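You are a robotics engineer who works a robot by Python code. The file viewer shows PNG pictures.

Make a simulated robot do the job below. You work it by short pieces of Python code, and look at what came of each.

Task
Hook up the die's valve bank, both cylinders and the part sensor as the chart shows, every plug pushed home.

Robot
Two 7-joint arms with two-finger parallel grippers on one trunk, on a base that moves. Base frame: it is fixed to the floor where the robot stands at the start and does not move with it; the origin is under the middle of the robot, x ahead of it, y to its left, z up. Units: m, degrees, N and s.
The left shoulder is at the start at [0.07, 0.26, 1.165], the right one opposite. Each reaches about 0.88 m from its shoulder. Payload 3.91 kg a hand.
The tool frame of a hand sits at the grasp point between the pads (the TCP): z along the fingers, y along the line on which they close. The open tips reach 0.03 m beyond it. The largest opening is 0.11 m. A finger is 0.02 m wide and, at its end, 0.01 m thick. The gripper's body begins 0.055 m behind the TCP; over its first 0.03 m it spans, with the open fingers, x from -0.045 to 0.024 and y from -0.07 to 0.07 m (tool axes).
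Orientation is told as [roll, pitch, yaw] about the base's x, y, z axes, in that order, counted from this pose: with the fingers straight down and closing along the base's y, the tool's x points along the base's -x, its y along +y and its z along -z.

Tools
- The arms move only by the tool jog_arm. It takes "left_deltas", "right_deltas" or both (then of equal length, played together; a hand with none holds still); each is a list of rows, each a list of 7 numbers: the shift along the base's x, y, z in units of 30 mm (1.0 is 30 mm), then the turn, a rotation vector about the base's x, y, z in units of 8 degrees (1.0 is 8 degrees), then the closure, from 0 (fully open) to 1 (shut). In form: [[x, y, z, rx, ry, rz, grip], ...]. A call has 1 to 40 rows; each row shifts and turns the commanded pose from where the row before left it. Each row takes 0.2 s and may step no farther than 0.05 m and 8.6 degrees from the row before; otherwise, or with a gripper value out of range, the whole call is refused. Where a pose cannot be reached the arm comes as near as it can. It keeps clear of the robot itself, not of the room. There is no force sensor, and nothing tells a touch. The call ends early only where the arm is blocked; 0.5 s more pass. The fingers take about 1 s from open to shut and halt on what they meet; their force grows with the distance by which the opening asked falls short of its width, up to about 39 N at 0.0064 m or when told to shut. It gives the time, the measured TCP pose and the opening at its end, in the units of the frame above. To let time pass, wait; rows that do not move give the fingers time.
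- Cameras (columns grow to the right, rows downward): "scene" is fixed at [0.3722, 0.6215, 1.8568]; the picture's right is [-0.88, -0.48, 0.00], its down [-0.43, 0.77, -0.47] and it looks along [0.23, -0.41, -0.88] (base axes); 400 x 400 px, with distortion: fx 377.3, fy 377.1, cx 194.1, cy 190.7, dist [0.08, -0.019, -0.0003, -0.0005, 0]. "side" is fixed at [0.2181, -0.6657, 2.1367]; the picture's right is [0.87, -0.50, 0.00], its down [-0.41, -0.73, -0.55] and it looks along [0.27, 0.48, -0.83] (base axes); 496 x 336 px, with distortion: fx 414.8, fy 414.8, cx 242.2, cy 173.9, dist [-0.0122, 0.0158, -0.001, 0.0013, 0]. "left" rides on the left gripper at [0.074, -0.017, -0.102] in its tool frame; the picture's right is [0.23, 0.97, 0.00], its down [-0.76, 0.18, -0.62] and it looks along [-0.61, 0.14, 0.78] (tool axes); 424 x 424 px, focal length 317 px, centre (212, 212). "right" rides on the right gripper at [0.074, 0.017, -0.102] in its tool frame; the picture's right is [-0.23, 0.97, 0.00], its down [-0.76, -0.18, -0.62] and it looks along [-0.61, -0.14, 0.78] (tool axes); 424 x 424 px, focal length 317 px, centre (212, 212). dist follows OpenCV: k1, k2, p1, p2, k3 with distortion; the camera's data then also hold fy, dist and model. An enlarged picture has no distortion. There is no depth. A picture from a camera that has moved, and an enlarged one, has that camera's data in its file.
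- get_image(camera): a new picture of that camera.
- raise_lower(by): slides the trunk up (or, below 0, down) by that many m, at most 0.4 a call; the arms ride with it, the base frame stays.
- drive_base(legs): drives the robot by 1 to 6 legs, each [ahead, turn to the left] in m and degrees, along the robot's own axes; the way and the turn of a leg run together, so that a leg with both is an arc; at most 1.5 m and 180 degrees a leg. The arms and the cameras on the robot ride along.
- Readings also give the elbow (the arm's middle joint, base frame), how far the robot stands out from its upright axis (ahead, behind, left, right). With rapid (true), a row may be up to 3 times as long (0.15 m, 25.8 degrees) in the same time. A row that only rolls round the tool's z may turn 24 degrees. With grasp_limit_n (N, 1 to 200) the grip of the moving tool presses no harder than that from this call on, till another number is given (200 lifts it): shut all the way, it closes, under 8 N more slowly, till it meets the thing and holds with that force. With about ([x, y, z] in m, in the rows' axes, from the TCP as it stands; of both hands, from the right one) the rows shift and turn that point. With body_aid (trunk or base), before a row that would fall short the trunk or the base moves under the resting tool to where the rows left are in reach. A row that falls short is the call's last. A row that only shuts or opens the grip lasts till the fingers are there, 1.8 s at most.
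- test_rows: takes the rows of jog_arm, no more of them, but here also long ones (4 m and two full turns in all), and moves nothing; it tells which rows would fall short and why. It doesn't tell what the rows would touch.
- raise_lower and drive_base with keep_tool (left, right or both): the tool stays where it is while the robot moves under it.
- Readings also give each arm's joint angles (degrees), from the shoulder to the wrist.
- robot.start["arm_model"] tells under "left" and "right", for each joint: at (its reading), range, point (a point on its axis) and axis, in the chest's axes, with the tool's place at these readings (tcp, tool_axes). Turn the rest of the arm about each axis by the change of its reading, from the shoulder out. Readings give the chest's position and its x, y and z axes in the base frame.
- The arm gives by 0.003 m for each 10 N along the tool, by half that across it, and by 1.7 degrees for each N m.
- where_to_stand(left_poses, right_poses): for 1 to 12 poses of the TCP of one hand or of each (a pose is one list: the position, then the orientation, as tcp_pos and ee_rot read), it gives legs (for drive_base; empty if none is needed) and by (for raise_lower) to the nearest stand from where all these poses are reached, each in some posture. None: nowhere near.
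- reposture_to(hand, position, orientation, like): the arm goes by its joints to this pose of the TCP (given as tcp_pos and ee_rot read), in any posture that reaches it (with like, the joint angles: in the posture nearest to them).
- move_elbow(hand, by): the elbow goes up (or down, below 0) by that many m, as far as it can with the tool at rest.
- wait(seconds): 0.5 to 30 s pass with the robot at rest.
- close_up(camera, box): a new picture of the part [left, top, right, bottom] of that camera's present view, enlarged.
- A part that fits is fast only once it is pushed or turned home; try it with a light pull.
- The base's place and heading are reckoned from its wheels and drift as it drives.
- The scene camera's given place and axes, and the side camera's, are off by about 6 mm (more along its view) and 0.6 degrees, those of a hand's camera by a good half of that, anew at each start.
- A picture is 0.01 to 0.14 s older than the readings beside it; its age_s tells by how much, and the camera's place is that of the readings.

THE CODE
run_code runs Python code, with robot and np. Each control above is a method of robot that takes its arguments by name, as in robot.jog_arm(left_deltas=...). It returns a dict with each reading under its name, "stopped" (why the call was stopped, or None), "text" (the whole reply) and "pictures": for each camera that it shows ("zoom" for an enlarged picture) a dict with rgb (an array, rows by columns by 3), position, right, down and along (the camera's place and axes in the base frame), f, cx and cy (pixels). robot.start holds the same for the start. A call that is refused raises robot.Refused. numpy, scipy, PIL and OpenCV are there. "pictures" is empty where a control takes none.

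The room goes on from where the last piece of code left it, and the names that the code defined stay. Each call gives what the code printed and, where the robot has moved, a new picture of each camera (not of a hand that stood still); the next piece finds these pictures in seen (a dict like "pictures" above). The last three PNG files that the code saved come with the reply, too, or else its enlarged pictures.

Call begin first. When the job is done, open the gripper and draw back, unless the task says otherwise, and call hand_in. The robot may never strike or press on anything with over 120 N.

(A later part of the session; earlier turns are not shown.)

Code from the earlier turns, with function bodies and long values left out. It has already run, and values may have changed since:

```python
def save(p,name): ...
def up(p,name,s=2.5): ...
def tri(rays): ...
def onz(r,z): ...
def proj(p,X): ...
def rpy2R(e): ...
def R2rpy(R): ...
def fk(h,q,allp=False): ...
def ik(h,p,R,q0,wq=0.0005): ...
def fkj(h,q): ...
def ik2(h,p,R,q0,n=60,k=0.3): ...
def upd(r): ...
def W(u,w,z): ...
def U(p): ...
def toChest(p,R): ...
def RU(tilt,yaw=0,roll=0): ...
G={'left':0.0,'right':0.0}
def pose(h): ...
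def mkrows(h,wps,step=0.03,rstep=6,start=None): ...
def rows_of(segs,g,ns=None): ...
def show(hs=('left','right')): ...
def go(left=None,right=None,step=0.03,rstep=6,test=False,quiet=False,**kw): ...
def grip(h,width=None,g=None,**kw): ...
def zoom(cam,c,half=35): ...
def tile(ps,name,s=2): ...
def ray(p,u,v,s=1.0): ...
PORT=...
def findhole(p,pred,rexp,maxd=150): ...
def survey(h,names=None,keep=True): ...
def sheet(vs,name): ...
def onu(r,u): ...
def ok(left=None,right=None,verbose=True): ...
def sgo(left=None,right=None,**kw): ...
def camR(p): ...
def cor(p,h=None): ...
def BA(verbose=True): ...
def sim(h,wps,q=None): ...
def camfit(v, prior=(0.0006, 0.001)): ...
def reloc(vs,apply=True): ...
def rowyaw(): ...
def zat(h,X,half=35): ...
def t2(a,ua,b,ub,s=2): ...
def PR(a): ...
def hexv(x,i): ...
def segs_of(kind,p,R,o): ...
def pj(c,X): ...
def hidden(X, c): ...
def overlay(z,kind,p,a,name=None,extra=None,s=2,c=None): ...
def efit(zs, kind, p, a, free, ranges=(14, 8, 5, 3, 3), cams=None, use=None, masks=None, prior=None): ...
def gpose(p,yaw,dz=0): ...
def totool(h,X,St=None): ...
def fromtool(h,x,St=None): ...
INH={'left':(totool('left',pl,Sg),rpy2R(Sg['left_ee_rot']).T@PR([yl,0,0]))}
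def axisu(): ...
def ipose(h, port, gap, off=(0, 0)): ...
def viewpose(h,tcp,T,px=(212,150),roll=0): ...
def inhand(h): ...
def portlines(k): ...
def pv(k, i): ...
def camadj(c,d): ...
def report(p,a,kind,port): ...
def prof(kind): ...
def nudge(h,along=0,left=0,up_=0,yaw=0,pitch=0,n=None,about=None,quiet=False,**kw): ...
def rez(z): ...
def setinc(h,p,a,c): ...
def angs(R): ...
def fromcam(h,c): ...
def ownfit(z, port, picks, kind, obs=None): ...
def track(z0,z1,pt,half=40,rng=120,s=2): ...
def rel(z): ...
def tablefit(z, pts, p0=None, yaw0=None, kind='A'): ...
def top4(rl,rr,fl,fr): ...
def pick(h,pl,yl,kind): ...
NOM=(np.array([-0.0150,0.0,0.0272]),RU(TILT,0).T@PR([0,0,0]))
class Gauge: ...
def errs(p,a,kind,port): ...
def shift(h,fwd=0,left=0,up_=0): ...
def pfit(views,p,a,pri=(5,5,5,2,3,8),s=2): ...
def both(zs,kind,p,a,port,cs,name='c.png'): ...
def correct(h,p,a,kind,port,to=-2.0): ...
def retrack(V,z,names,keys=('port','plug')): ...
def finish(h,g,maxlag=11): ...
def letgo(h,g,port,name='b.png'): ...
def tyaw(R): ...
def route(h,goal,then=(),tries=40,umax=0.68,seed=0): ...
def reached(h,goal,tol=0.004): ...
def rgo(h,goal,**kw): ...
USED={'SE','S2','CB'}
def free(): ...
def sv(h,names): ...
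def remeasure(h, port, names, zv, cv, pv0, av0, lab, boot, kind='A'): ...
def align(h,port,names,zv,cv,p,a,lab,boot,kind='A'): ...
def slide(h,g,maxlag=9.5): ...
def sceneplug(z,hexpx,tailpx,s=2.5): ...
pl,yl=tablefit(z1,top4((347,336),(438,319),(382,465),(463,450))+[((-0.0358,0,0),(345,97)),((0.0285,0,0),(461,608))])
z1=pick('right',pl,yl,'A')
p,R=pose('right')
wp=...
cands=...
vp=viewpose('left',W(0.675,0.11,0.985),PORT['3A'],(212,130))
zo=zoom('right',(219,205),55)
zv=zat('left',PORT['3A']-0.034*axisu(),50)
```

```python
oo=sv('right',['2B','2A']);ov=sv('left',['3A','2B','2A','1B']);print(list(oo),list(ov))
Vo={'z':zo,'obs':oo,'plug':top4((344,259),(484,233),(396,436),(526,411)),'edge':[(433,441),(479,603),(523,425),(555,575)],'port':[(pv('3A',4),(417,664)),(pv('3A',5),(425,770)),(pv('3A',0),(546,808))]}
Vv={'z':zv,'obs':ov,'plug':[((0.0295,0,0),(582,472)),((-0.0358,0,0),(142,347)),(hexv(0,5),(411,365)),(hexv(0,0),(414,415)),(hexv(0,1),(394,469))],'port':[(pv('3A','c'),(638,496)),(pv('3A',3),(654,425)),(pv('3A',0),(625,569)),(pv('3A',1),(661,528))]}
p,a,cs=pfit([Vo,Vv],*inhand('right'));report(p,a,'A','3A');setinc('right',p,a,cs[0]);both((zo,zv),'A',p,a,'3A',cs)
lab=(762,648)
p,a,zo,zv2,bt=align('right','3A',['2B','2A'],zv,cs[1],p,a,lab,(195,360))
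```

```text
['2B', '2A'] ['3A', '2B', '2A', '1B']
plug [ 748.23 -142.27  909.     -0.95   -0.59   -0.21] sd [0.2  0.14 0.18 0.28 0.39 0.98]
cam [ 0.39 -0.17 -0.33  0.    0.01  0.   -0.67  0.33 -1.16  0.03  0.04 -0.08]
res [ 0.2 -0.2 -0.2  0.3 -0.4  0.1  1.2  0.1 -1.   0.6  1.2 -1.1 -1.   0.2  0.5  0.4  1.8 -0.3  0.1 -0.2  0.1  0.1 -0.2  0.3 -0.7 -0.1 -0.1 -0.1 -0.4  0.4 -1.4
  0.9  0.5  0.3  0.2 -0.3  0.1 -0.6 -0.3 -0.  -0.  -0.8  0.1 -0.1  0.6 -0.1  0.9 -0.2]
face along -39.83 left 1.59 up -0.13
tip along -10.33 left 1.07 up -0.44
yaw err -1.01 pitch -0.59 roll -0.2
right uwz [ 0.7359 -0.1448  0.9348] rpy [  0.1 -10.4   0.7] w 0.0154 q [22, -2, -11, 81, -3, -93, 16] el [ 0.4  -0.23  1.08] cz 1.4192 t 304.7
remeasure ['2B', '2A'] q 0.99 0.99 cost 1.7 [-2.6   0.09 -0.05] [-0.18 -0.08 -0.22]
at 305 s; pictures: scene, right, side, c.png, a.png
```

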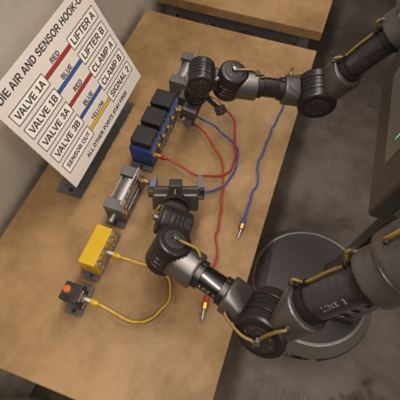

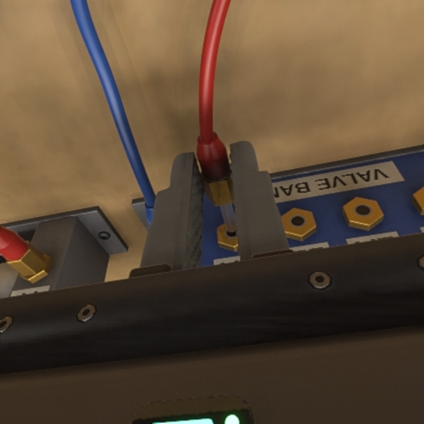

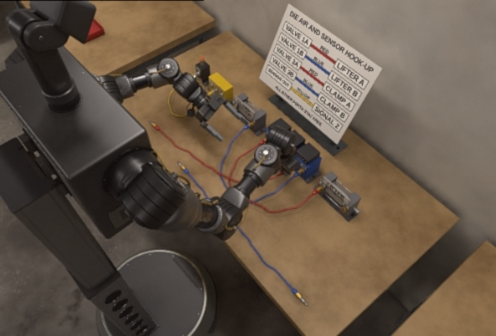

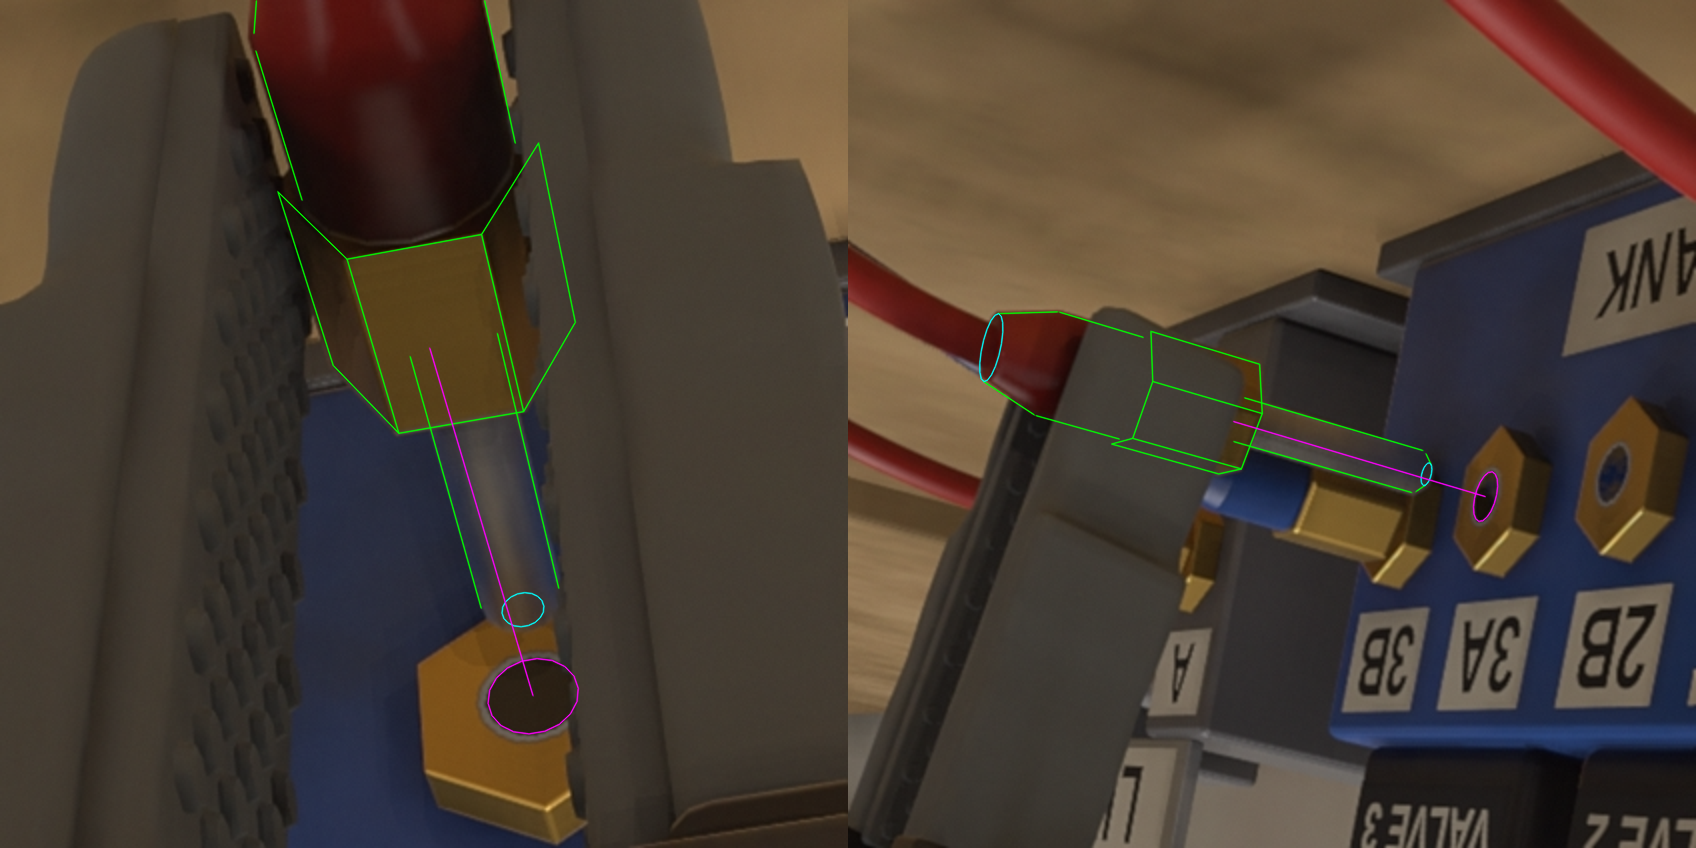

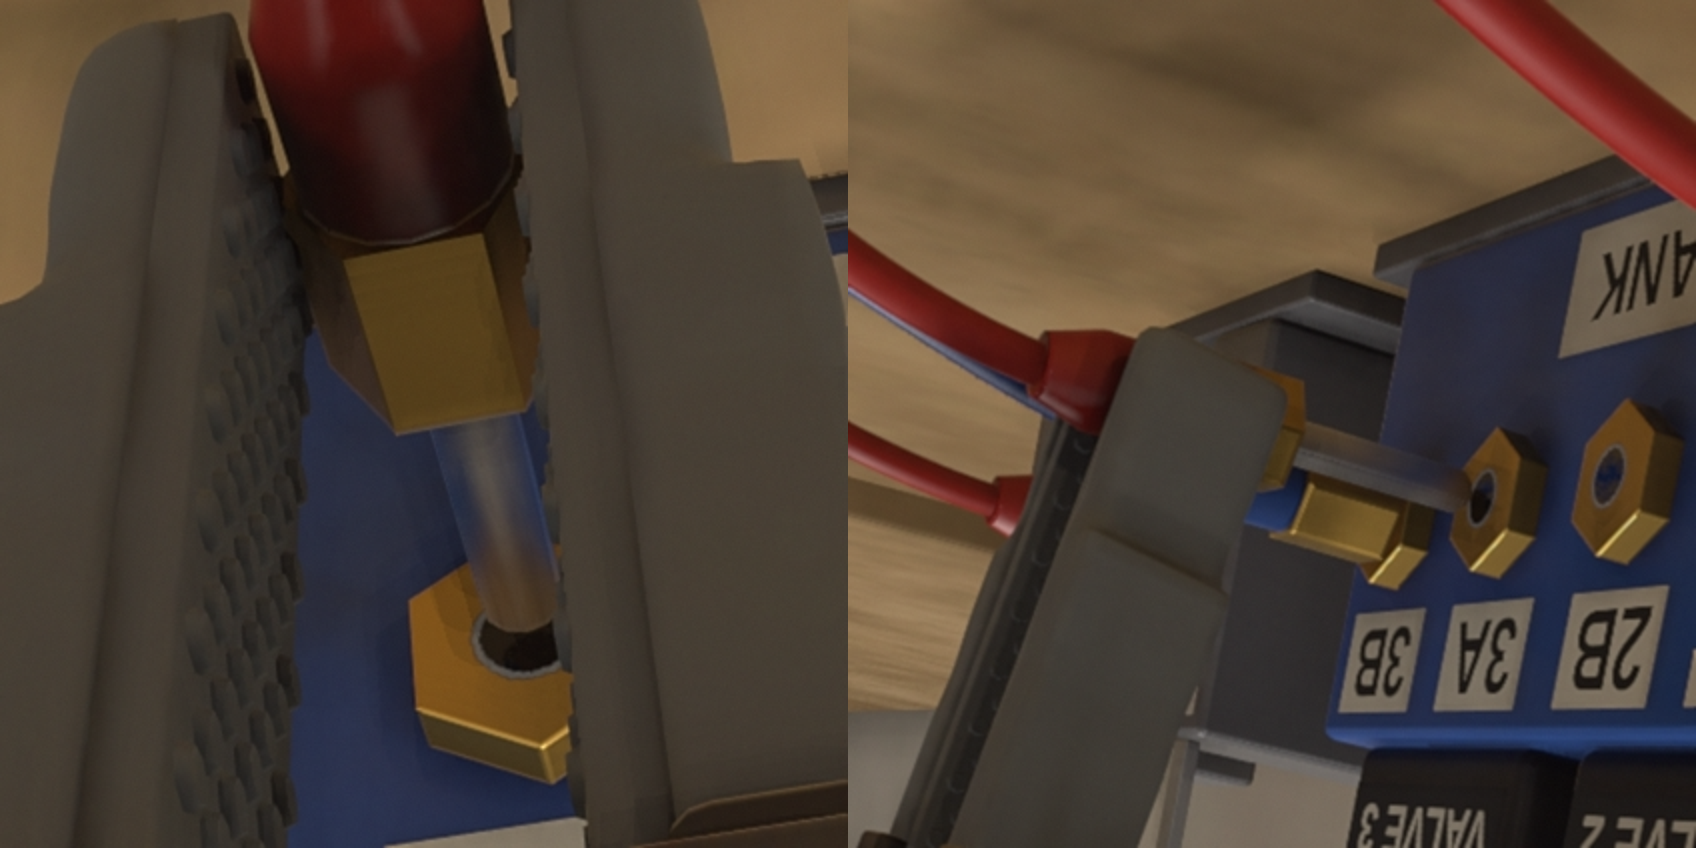

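```python
def letgo(h,g,port,name='b.png',wd=0.023):
    g0=g.gap
    g.step(h,-g.lag-2.5)
    if g.gap>g0+0.8: print('PULLED OUT');return False
    g.step(h,5);g.step(h,-g.lag)
    grip(h,wd)
    p,R=pose(h);go(**{h:[(p+W(-0.004,0,0.018),R),(p+W(-0.02,0,0.04),RU(20,rowyaw()))]},step=0.012)
    tile([zat(h,PORT[port]-0.01*axisu(),45),rez(g.z0)],name);return True
g=Gauge(zv2,cs[1],p,a,'3A',lab,bt);slide('right',g)
tile([rez(zo),g.z],'a.png')
if g.gap<0.9 and letgo('right',g,'3A'):
    USED.add('3A')
```

```text
cmd 5.0 gap 27.34 lag 0.2 dz 0.31 flex -0.5 q 0.98 0.99
cmd 10.0 gap 22.46 lag 0.4 dz 0.31 flex -0.2 q 0.99 0.99
cmd 15.0 gap 18.35 lag 1.3 dz 0.28 flex 3.7 q 0.99 0.98
cmd 20.0 gap 13.23 lag 1.1 dz 0.16 flex 3.2 q 0.99 0.97
cmd 25.0 gap 10.84 lag 3.7 dz 0.63 flex 11.1 q 0.98 0.95
cmd 30.0 gap 5.50 lag 3.4 dz 0.64 flex 5.9 q 0.99 0.93
cmd 32.5 gap 3.54 lag 3.9 dz 0.75 flex 7.6 q 0.98 0.92
cmd 35.0 gap 1.35 lag 4.3 dz 0.73 flex 8.1 q 0.99 0.91
cmd 37.5 gap -0.08 lag 5.3 dz 0.74 flex 9.0 q 0.98 0.90
cmd 40.0 gap -0.09 lag 7.8 dz 0.87 flex 14.2 q 0.98 0.91
cmd 42.5 gap -0.11 lag 10.3 dz 1.11 flex 20.8 q 0.98 0.90
cmd 29.7 gap -0.04 lag -2.4 dz -0.16 flex -12.6 q 0.98 0.94
cmd 34.7 gap -0.01 lag 2.6 dz 0.39 flex 4.9 q 0.98 0.93
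cmd 32.1 gap -0.03 lag -0.0 dz 0.16 flex -5.0 q 0.99 0.93
right width 0.0235
right uwz [ 0.7487 -0.1435  0.9742] rpy [  0.3 -20.1  -0.1] w 0.0235 q [21, 0, -15, 90, -1, -91, 19] el [ 0.4  -0.24  1.08] cz 1.4198 t 317.9
at 318 s; pictures: scene, right, side, a.png, b.png
```

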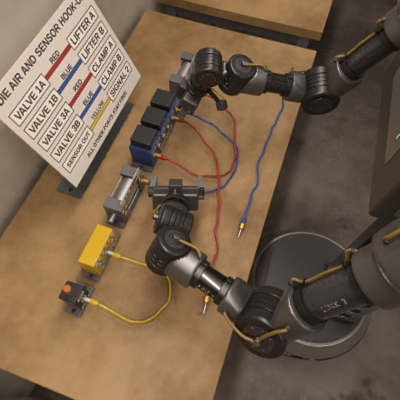

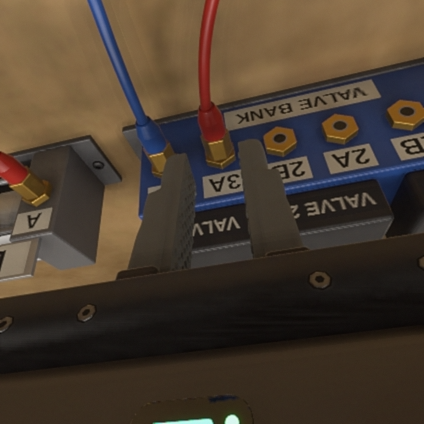

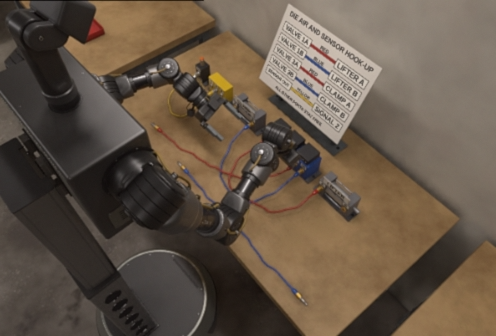

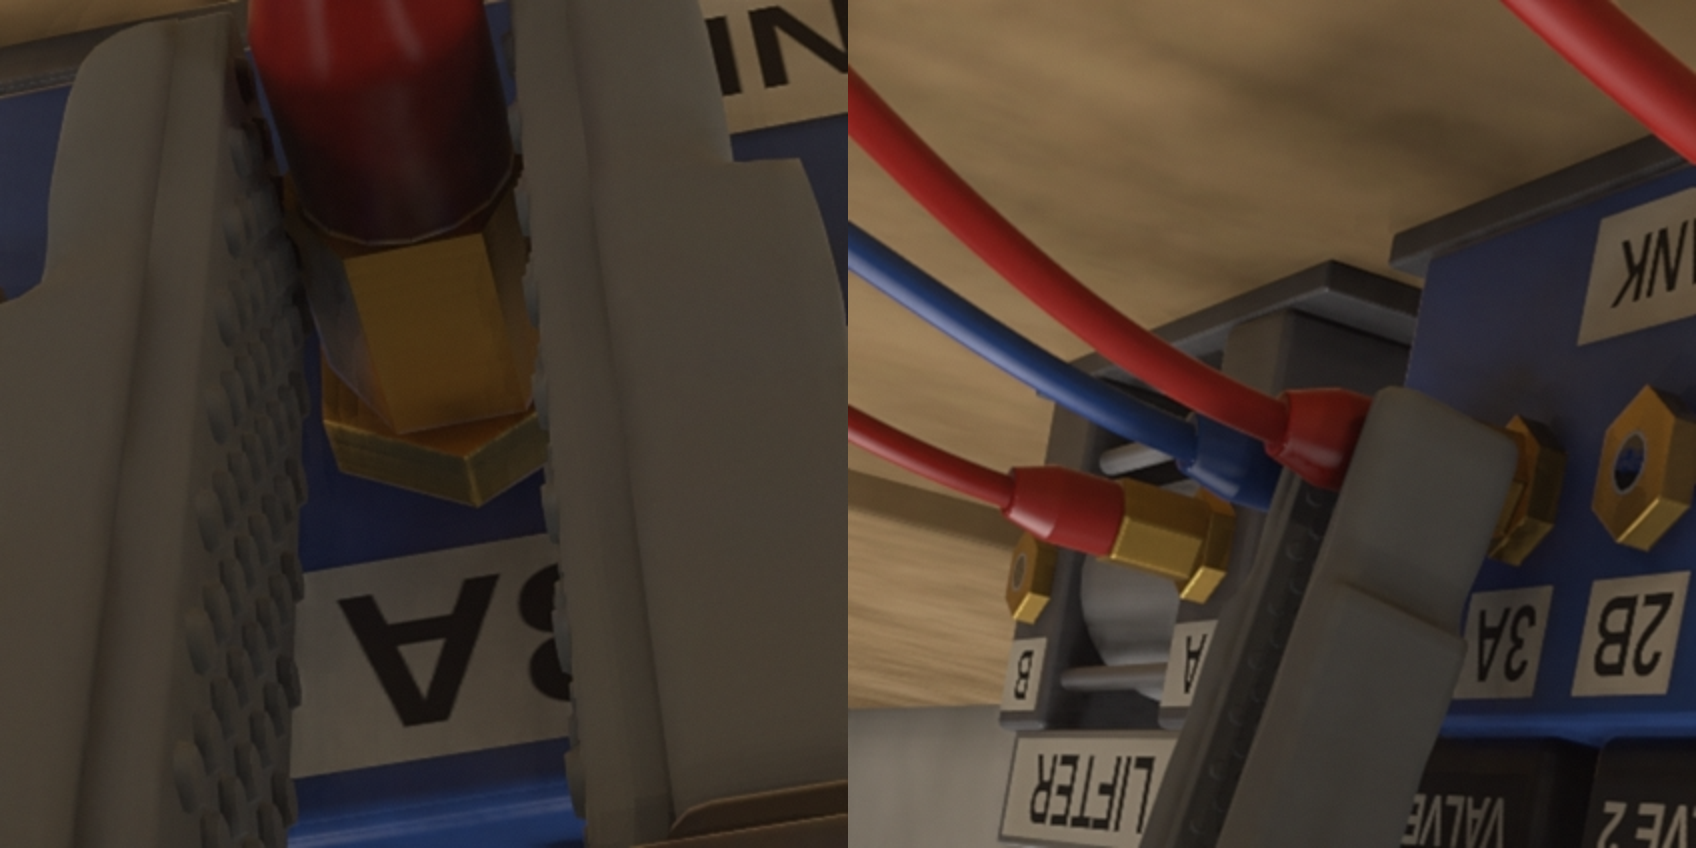

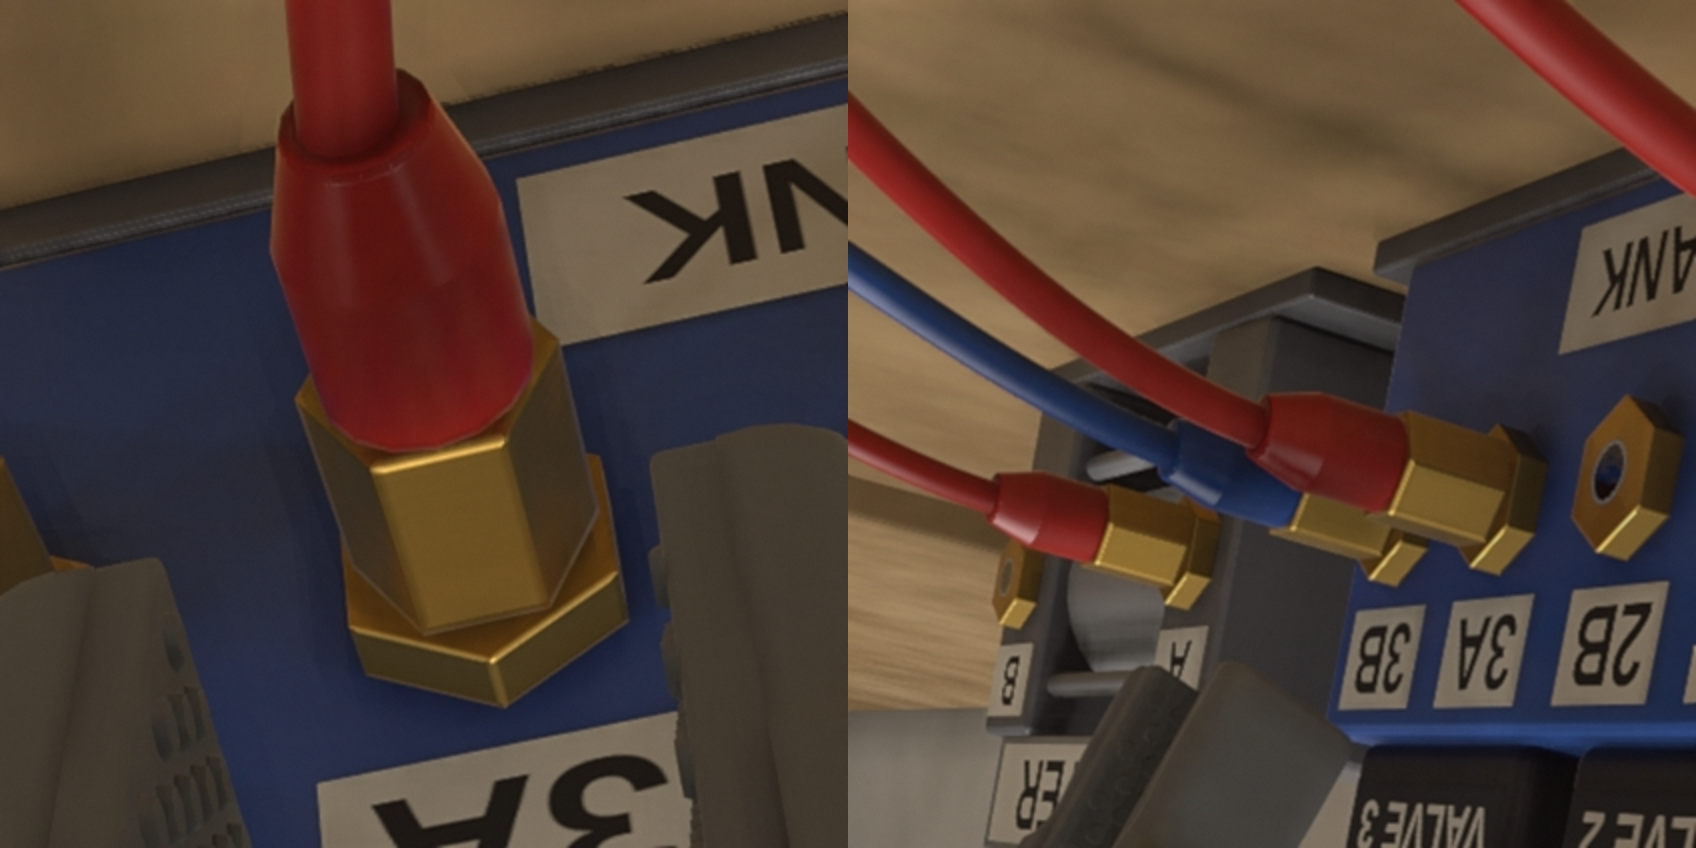

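```python
rgo('right',(W(0.67,-0.16,1.0),RU(40,5)))
zs=robot.close_up(camera='side',box=[135,105,205,175])['pictures']['zoom'];up(zs,'c.png',2)
print(zs['rgb'].shape)
```

```text
route 0 [([0.68, -0.15, 0.98], [25.0, 1.0]), ([0.68, -0.15, 0.99], [30.0, 2.0]), ([0.68, -0.16, 0.99], [35.0, 4.0]), ([0.67, -0.16, 1.0], [40.0, 5.0])]
right uwz [ 0.6693 -0.1611  1.    ] rpy [ -0.3 -40.    5.4] w 0.0235 q [9, 22, -35, 115, 6, -78, 34] el [ 0.33 -0.38  1.07] cz 1.4197 t 319.8
(331, 496, 3)
at 320 s; pictures: scene, right, side, c.png
```

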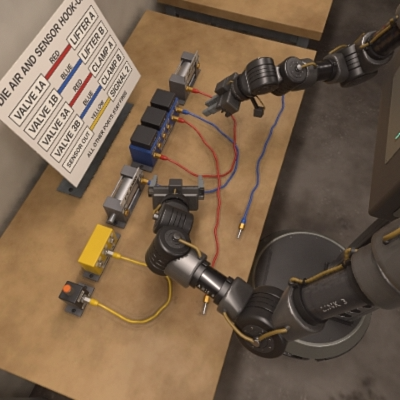

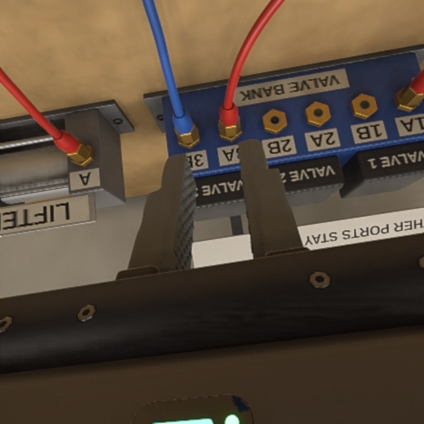

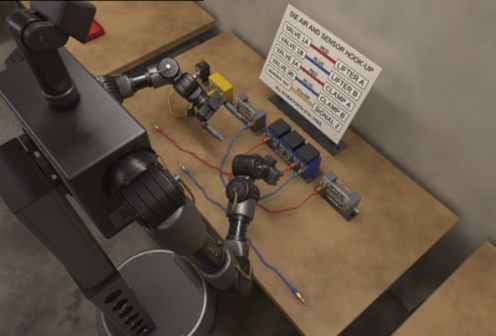

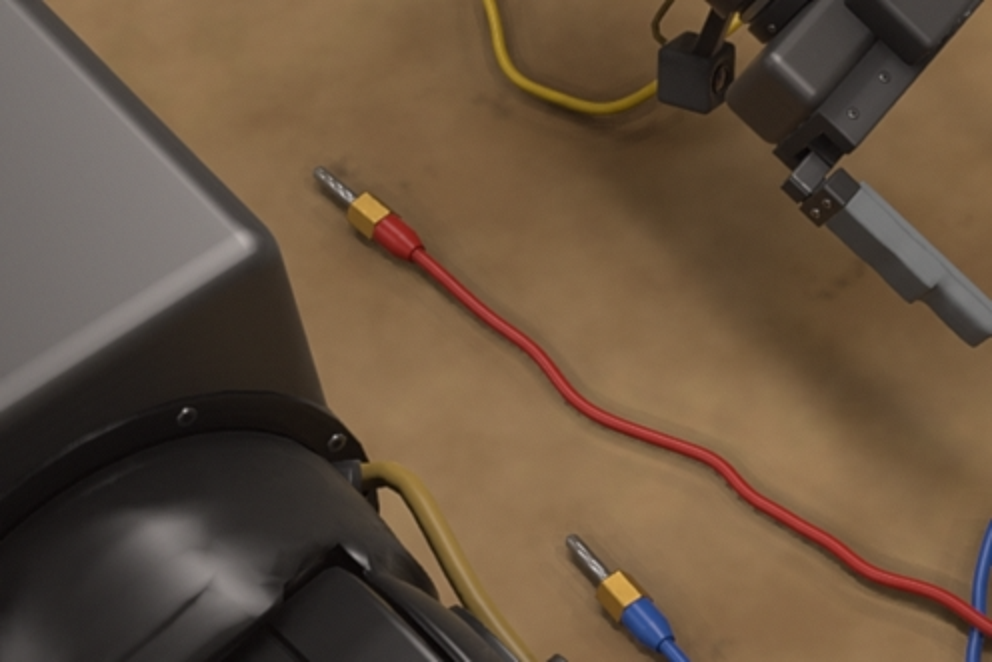

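```python
p0,y0=sceneplug(zs,(369,215),(417,252),2);p0=p0+W(0.001,0.003,0)
G['left']=1-0.032/0.11
if rgo('left',gpose(p0,y0,0.033),then=[gpose(p0,y0,0)]):
    z1=zat('left',p0,75);up(z1,'a.png',2)
```

```text
[0.5058 0.3512 0.8676] 99.34379488394279
route 0 [([0.63, 0.17, 0.98], [45.0, -28.0]), ([0.59, 0.22, 0.97], [34.0, 15.0]), ([0.55, 0.28, 0.96], [22.0, 57.0]), ([0.51, 0.33, 0.93], [10.0, 99.0])]
left uwz [0.5089 0.3338 0.9243] rpy [-0.1 -9.5 99.4] w 0.0322 q [6, 27, -37, 111, 51, -113, 83] el [0.26 0.42 1.08] cz 1.4197 t 326.7
at 327 s; pictures: scene, left, side, a.png
```

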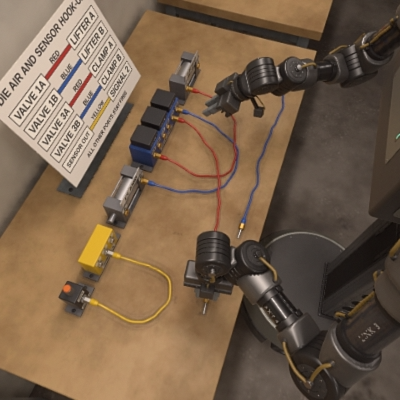

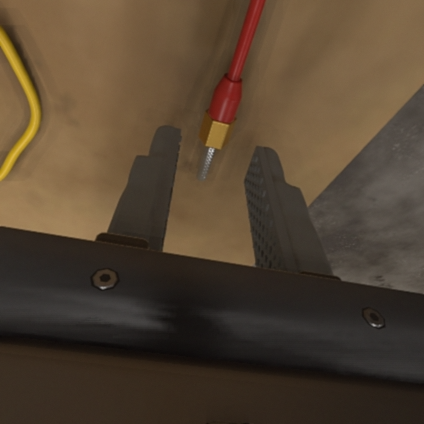

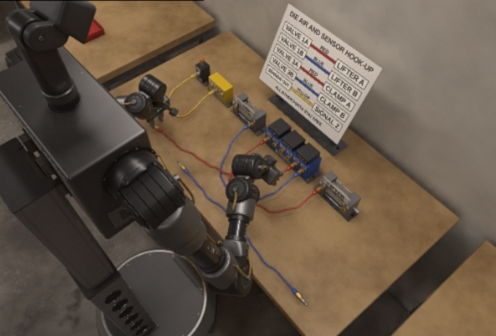

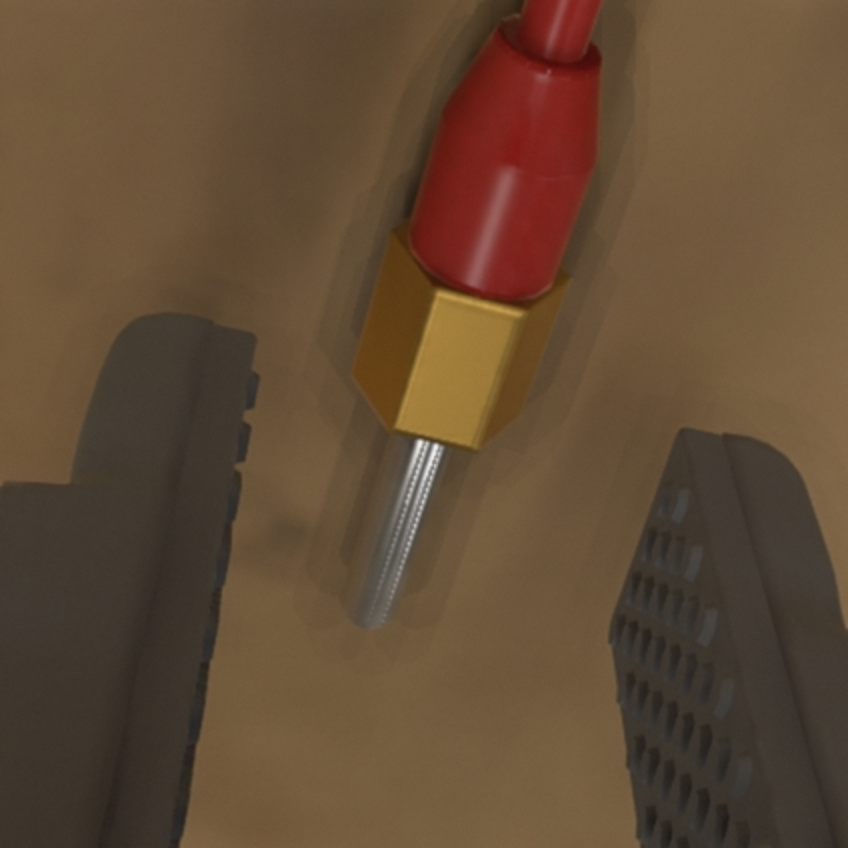

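```python
pl,yl=tablefit(z1,top4((435,286),(529,307),(391,431),(479,451))+[((-0.0358,0,0),(551,43)),((0.0285,0,0),(371,611))])
FWD=0.020
z1=pick('left',pl,yl,'A')
p,R=pose('left')
cands=[[(p+W(0.003,0,0.03),R),(W(0.57,0.29,0.935),RU(10,80,-12)),(W(0.65,0.24,0.945),RU(15,45,-10)),(W(0.70,0.21,0.94),RU(12,10))],
[(p+W(0.003,0,0.03),R),(W(0.57,0.29,0.93),RU(10,75)),(W(0.65,0.24,0.94),RU(12,45)),(W(0.70,0.21,0.94),RU(12,10))]]
print([ok(c_+[ipose('left','CA',0.055),ipose('left','CA',-0.01)]) for c_ in cands])
```

```text
plug [506.8 350.7  97.8] res [ 1.3 -1.1 -1.   1.   1.3  1.4 -1.   1.7 -0.  -2.8 -0.7  0.9]
left uwz [0.5094 0.3304 0.8939] rpy [  0.  -10.   97.8] w 0.0322 q [4, 24, -35, 105, 52, -108, 78] el [0.24 0.4  1.07] cz 1.4205 t 328.2
[True, True]
at 328 s; pictures: scene, left, side, a.png
```

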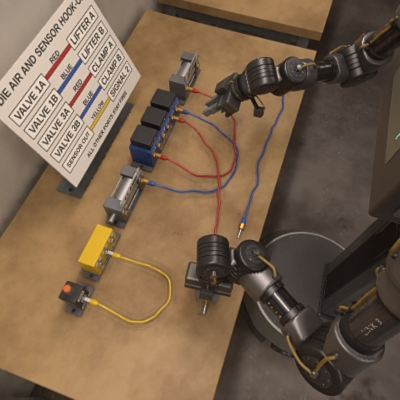

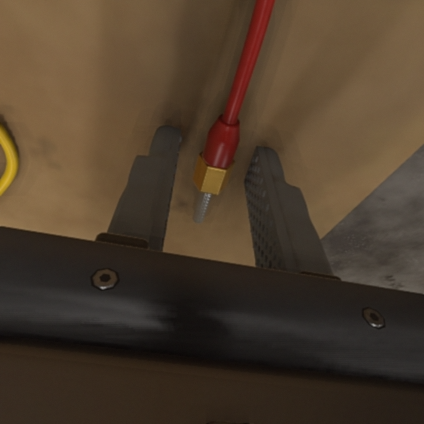

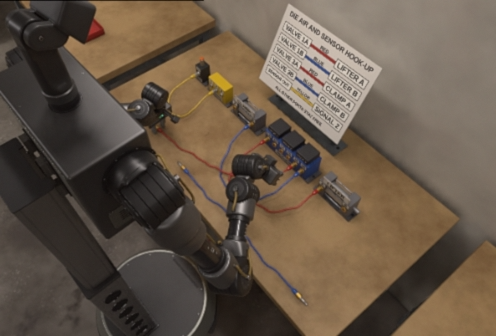

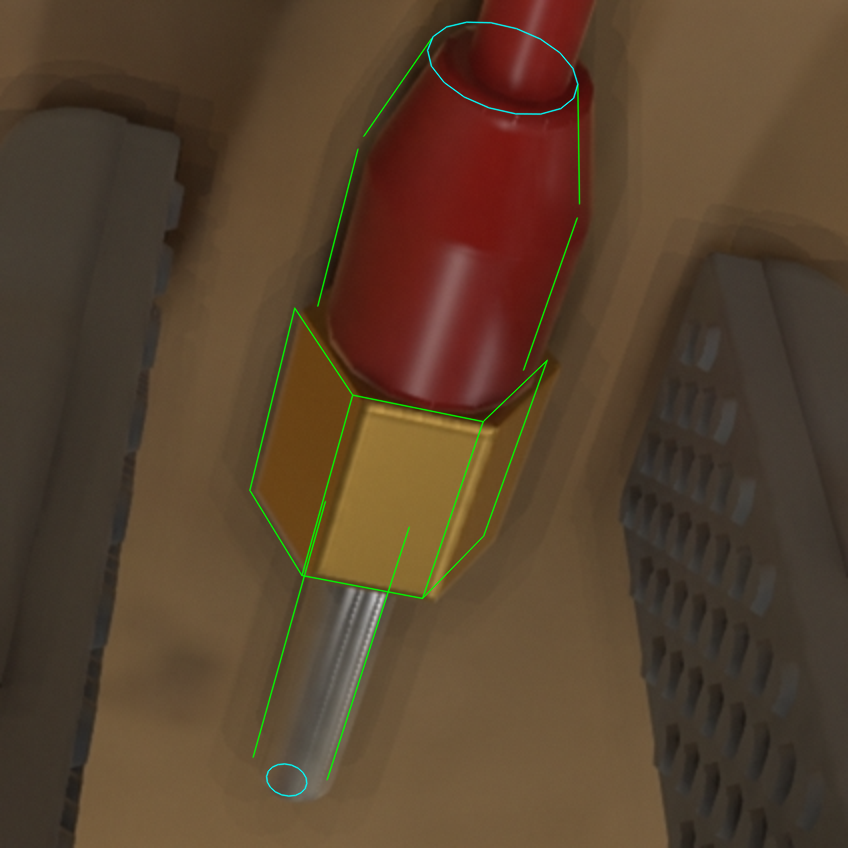

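```python
shift('left',up_=-0.9)
grip('left',g=1.0);INH['left']=(np.array([-0.0155,0.0,0.029]),NOM[1])
go(cands[0]+[ipose('left','CA',0.055)],step=0.02);go([ipose('left','CA',0.040)],step=0.012)
G['right']=0
vp=viewpose('right',W(0.675,-0.05,0.985),PORT['CA'],(212,130));rgo('right',vp)
zo=zoom('left',(205,200),55);zv=zat('right',PORT['CA']-0.034*axisu(),50);up(zo,'a.png',2);up(zv,'b.png',2)
```

```text
left uwz [0.5095 0.3302 0.894 ] rpy [  0.  -10.   97.8] w 0.0322 q [4, 24, -35, 105, 52, -108, 79] el [0.24 0.4  1.07] cz 1.4205 t 328.6
left width 0.0153
left uwz [0.7129 0.2057 0.934 ] rpy [  0.  -10.3   0.1] w 0.0153 q [22, -3, -14, 82, 12, -94, -1] el [0.38 0.24 1.08] cz 1.4192 t 333.9
left uwz [0.7274 0.2059 0.9361] rpy [ 0.5 -9.9  0. ] w 0.0153 q [24, -3, -13, 78, 11, -93, -1] el [0.39 0.25 1.09] cz 1.4192 t 334.7
route 0 [([0.67, -0.13, 1.0], [44.0, 22.0]), ([0.67, -0.11, 0.99], [48.0, 38.0]), ([0.67, -0.08, 0.99], [52.0, 54.0]), ([0.68, -0.05, 0.98], [57.0, 71.0])]
right uwz [ 0.6738 -0.0512  0.9866] rpy [ -0.6 -56.6  70.8] w 0.1101 q [18, 13, -12, 90, -68, -25, 23] el [ 0.38 -0.33  1.08] cz 1.4196 t 337.6
at 338 s; pictures: scene, right, left, side, a.png, b.png
```

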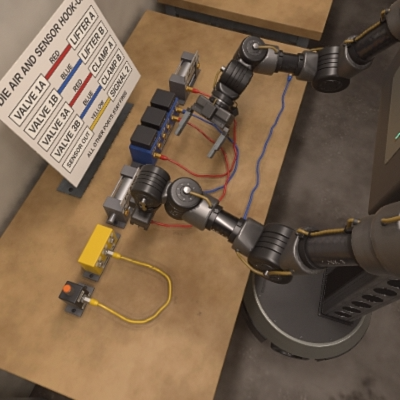

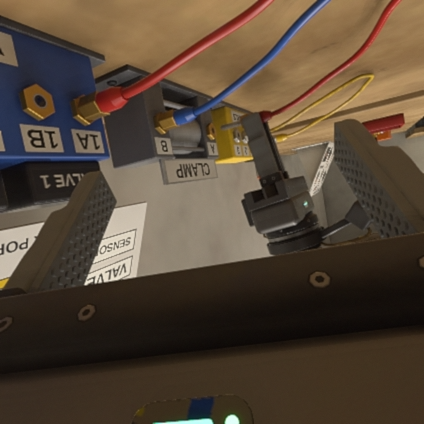

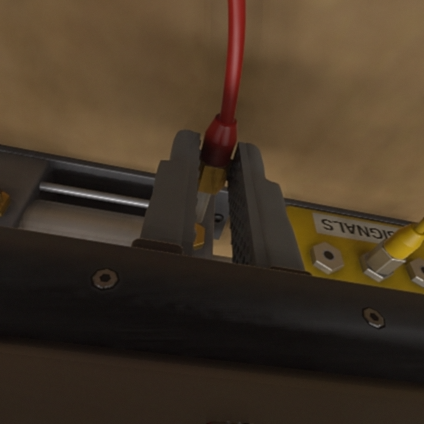

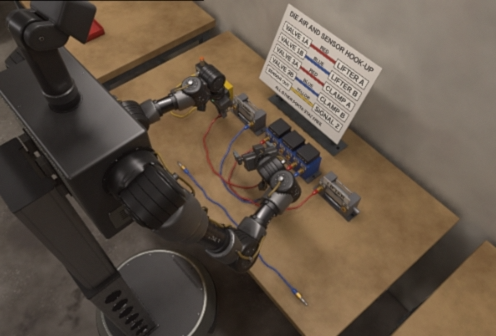

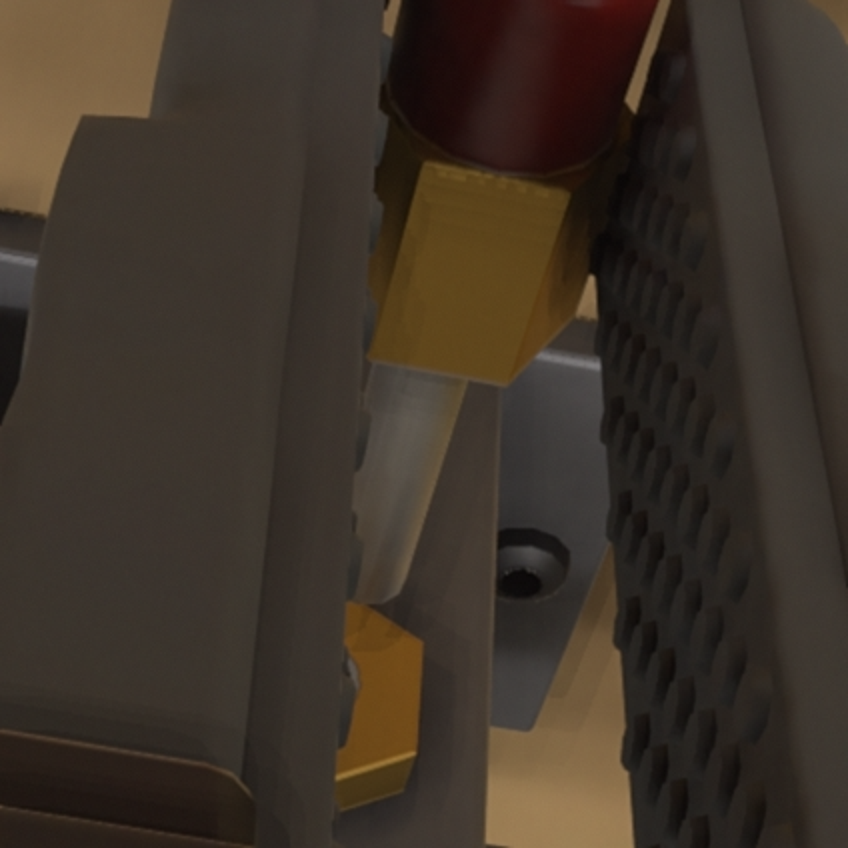

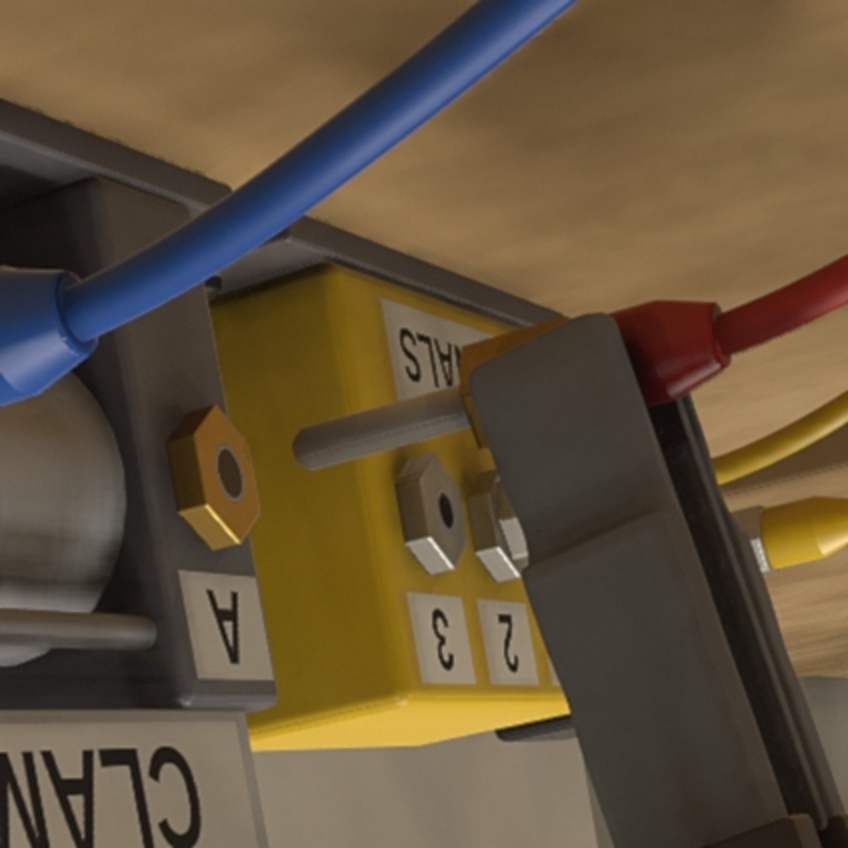

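```python
oo=sv('left',['S3']);ov=sv('right',['1B','CA','S3']);print(list(oo),list(ov))
Vo={'z':zo,'obs':oo,'plug':top4((423,161),(571,191),(368,358),(506,385)),'edge':[(464,390),(407,575)],'port':[(pv('CA',2),(423,642)),(pv('CA',1),(416,753))]}
Vv={'z':zv,'obs':ov,'plug':[((0.0295,0,0),(297,450)),((-0.0358,0,0),(719,335)),(hexv(0,4),(461,348))],'port':[(pv('CA','c'),(230,473)),(pv('CA',3),(215,404)),(pv('CA',0),(241,543)),(pv('CA',5),(207,503)),(pv('S3','c'),(446,511))]}
p,a,cs=pfit([Vo,Vv],*inhand('left'));report(p,a,'A','CA');setinc('left',p,a,cs[0]);both((zo,zv),'A',p,a,'CA',cs)
lab=(140,655)
p,a,zo,zv2,bt=align('left','CA',['S3'],zv,cs[1],p,a,lab,(668,350))
```

```text
['S3'] ['1B', 'CA']
plug [747.92 208.52 908.19   0.45  -0.14   1.3 ] sd [0.23 0.17 0.22 0.29 0.38 1.02]
cam [ 0.59  0.77 -1.03  0.01  0.01 -0.    1.21  0.76  0.56  0.03 -0.03 -0.2 ]
res [ 0.2 -0.3  0.4 -0.2  0.7  0.2 -1.4 -0.   1.5  0.2 -0.9 -0.3 -0.3  0.3 -0.3  0.3 -0.5  0.2  0.2 -0.2 -0.3  0.2  0.1  0.8 -1.  -0.4  0.1  0.3  0.4 -0.1  0.1
 -0.3  0.4 -0.1 -0.3 -0.1]
face along -40.02 left 2.16 up -0.89
tip along -10.52 left 2.36 up -0.97
yaw err 0.40 pitch -0.14 roll 1.3
left uwz [0.7355 0.2055 0.9369] rpy [ 0.3 -9.5 -0.4] w 0.0153 q [26, -4, -13, 76, 11, -92, -1] el [0.4  0.24 1.09] cz 1.4196 t 338.6
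remeasure ['S3'] q 0.99 0.99 cost 2.5 [-2.39  0.23  0.13] [ 0.02 -0.58  1.08]
at 339 s; pictures: scene, left, side, c.png, a.png
```

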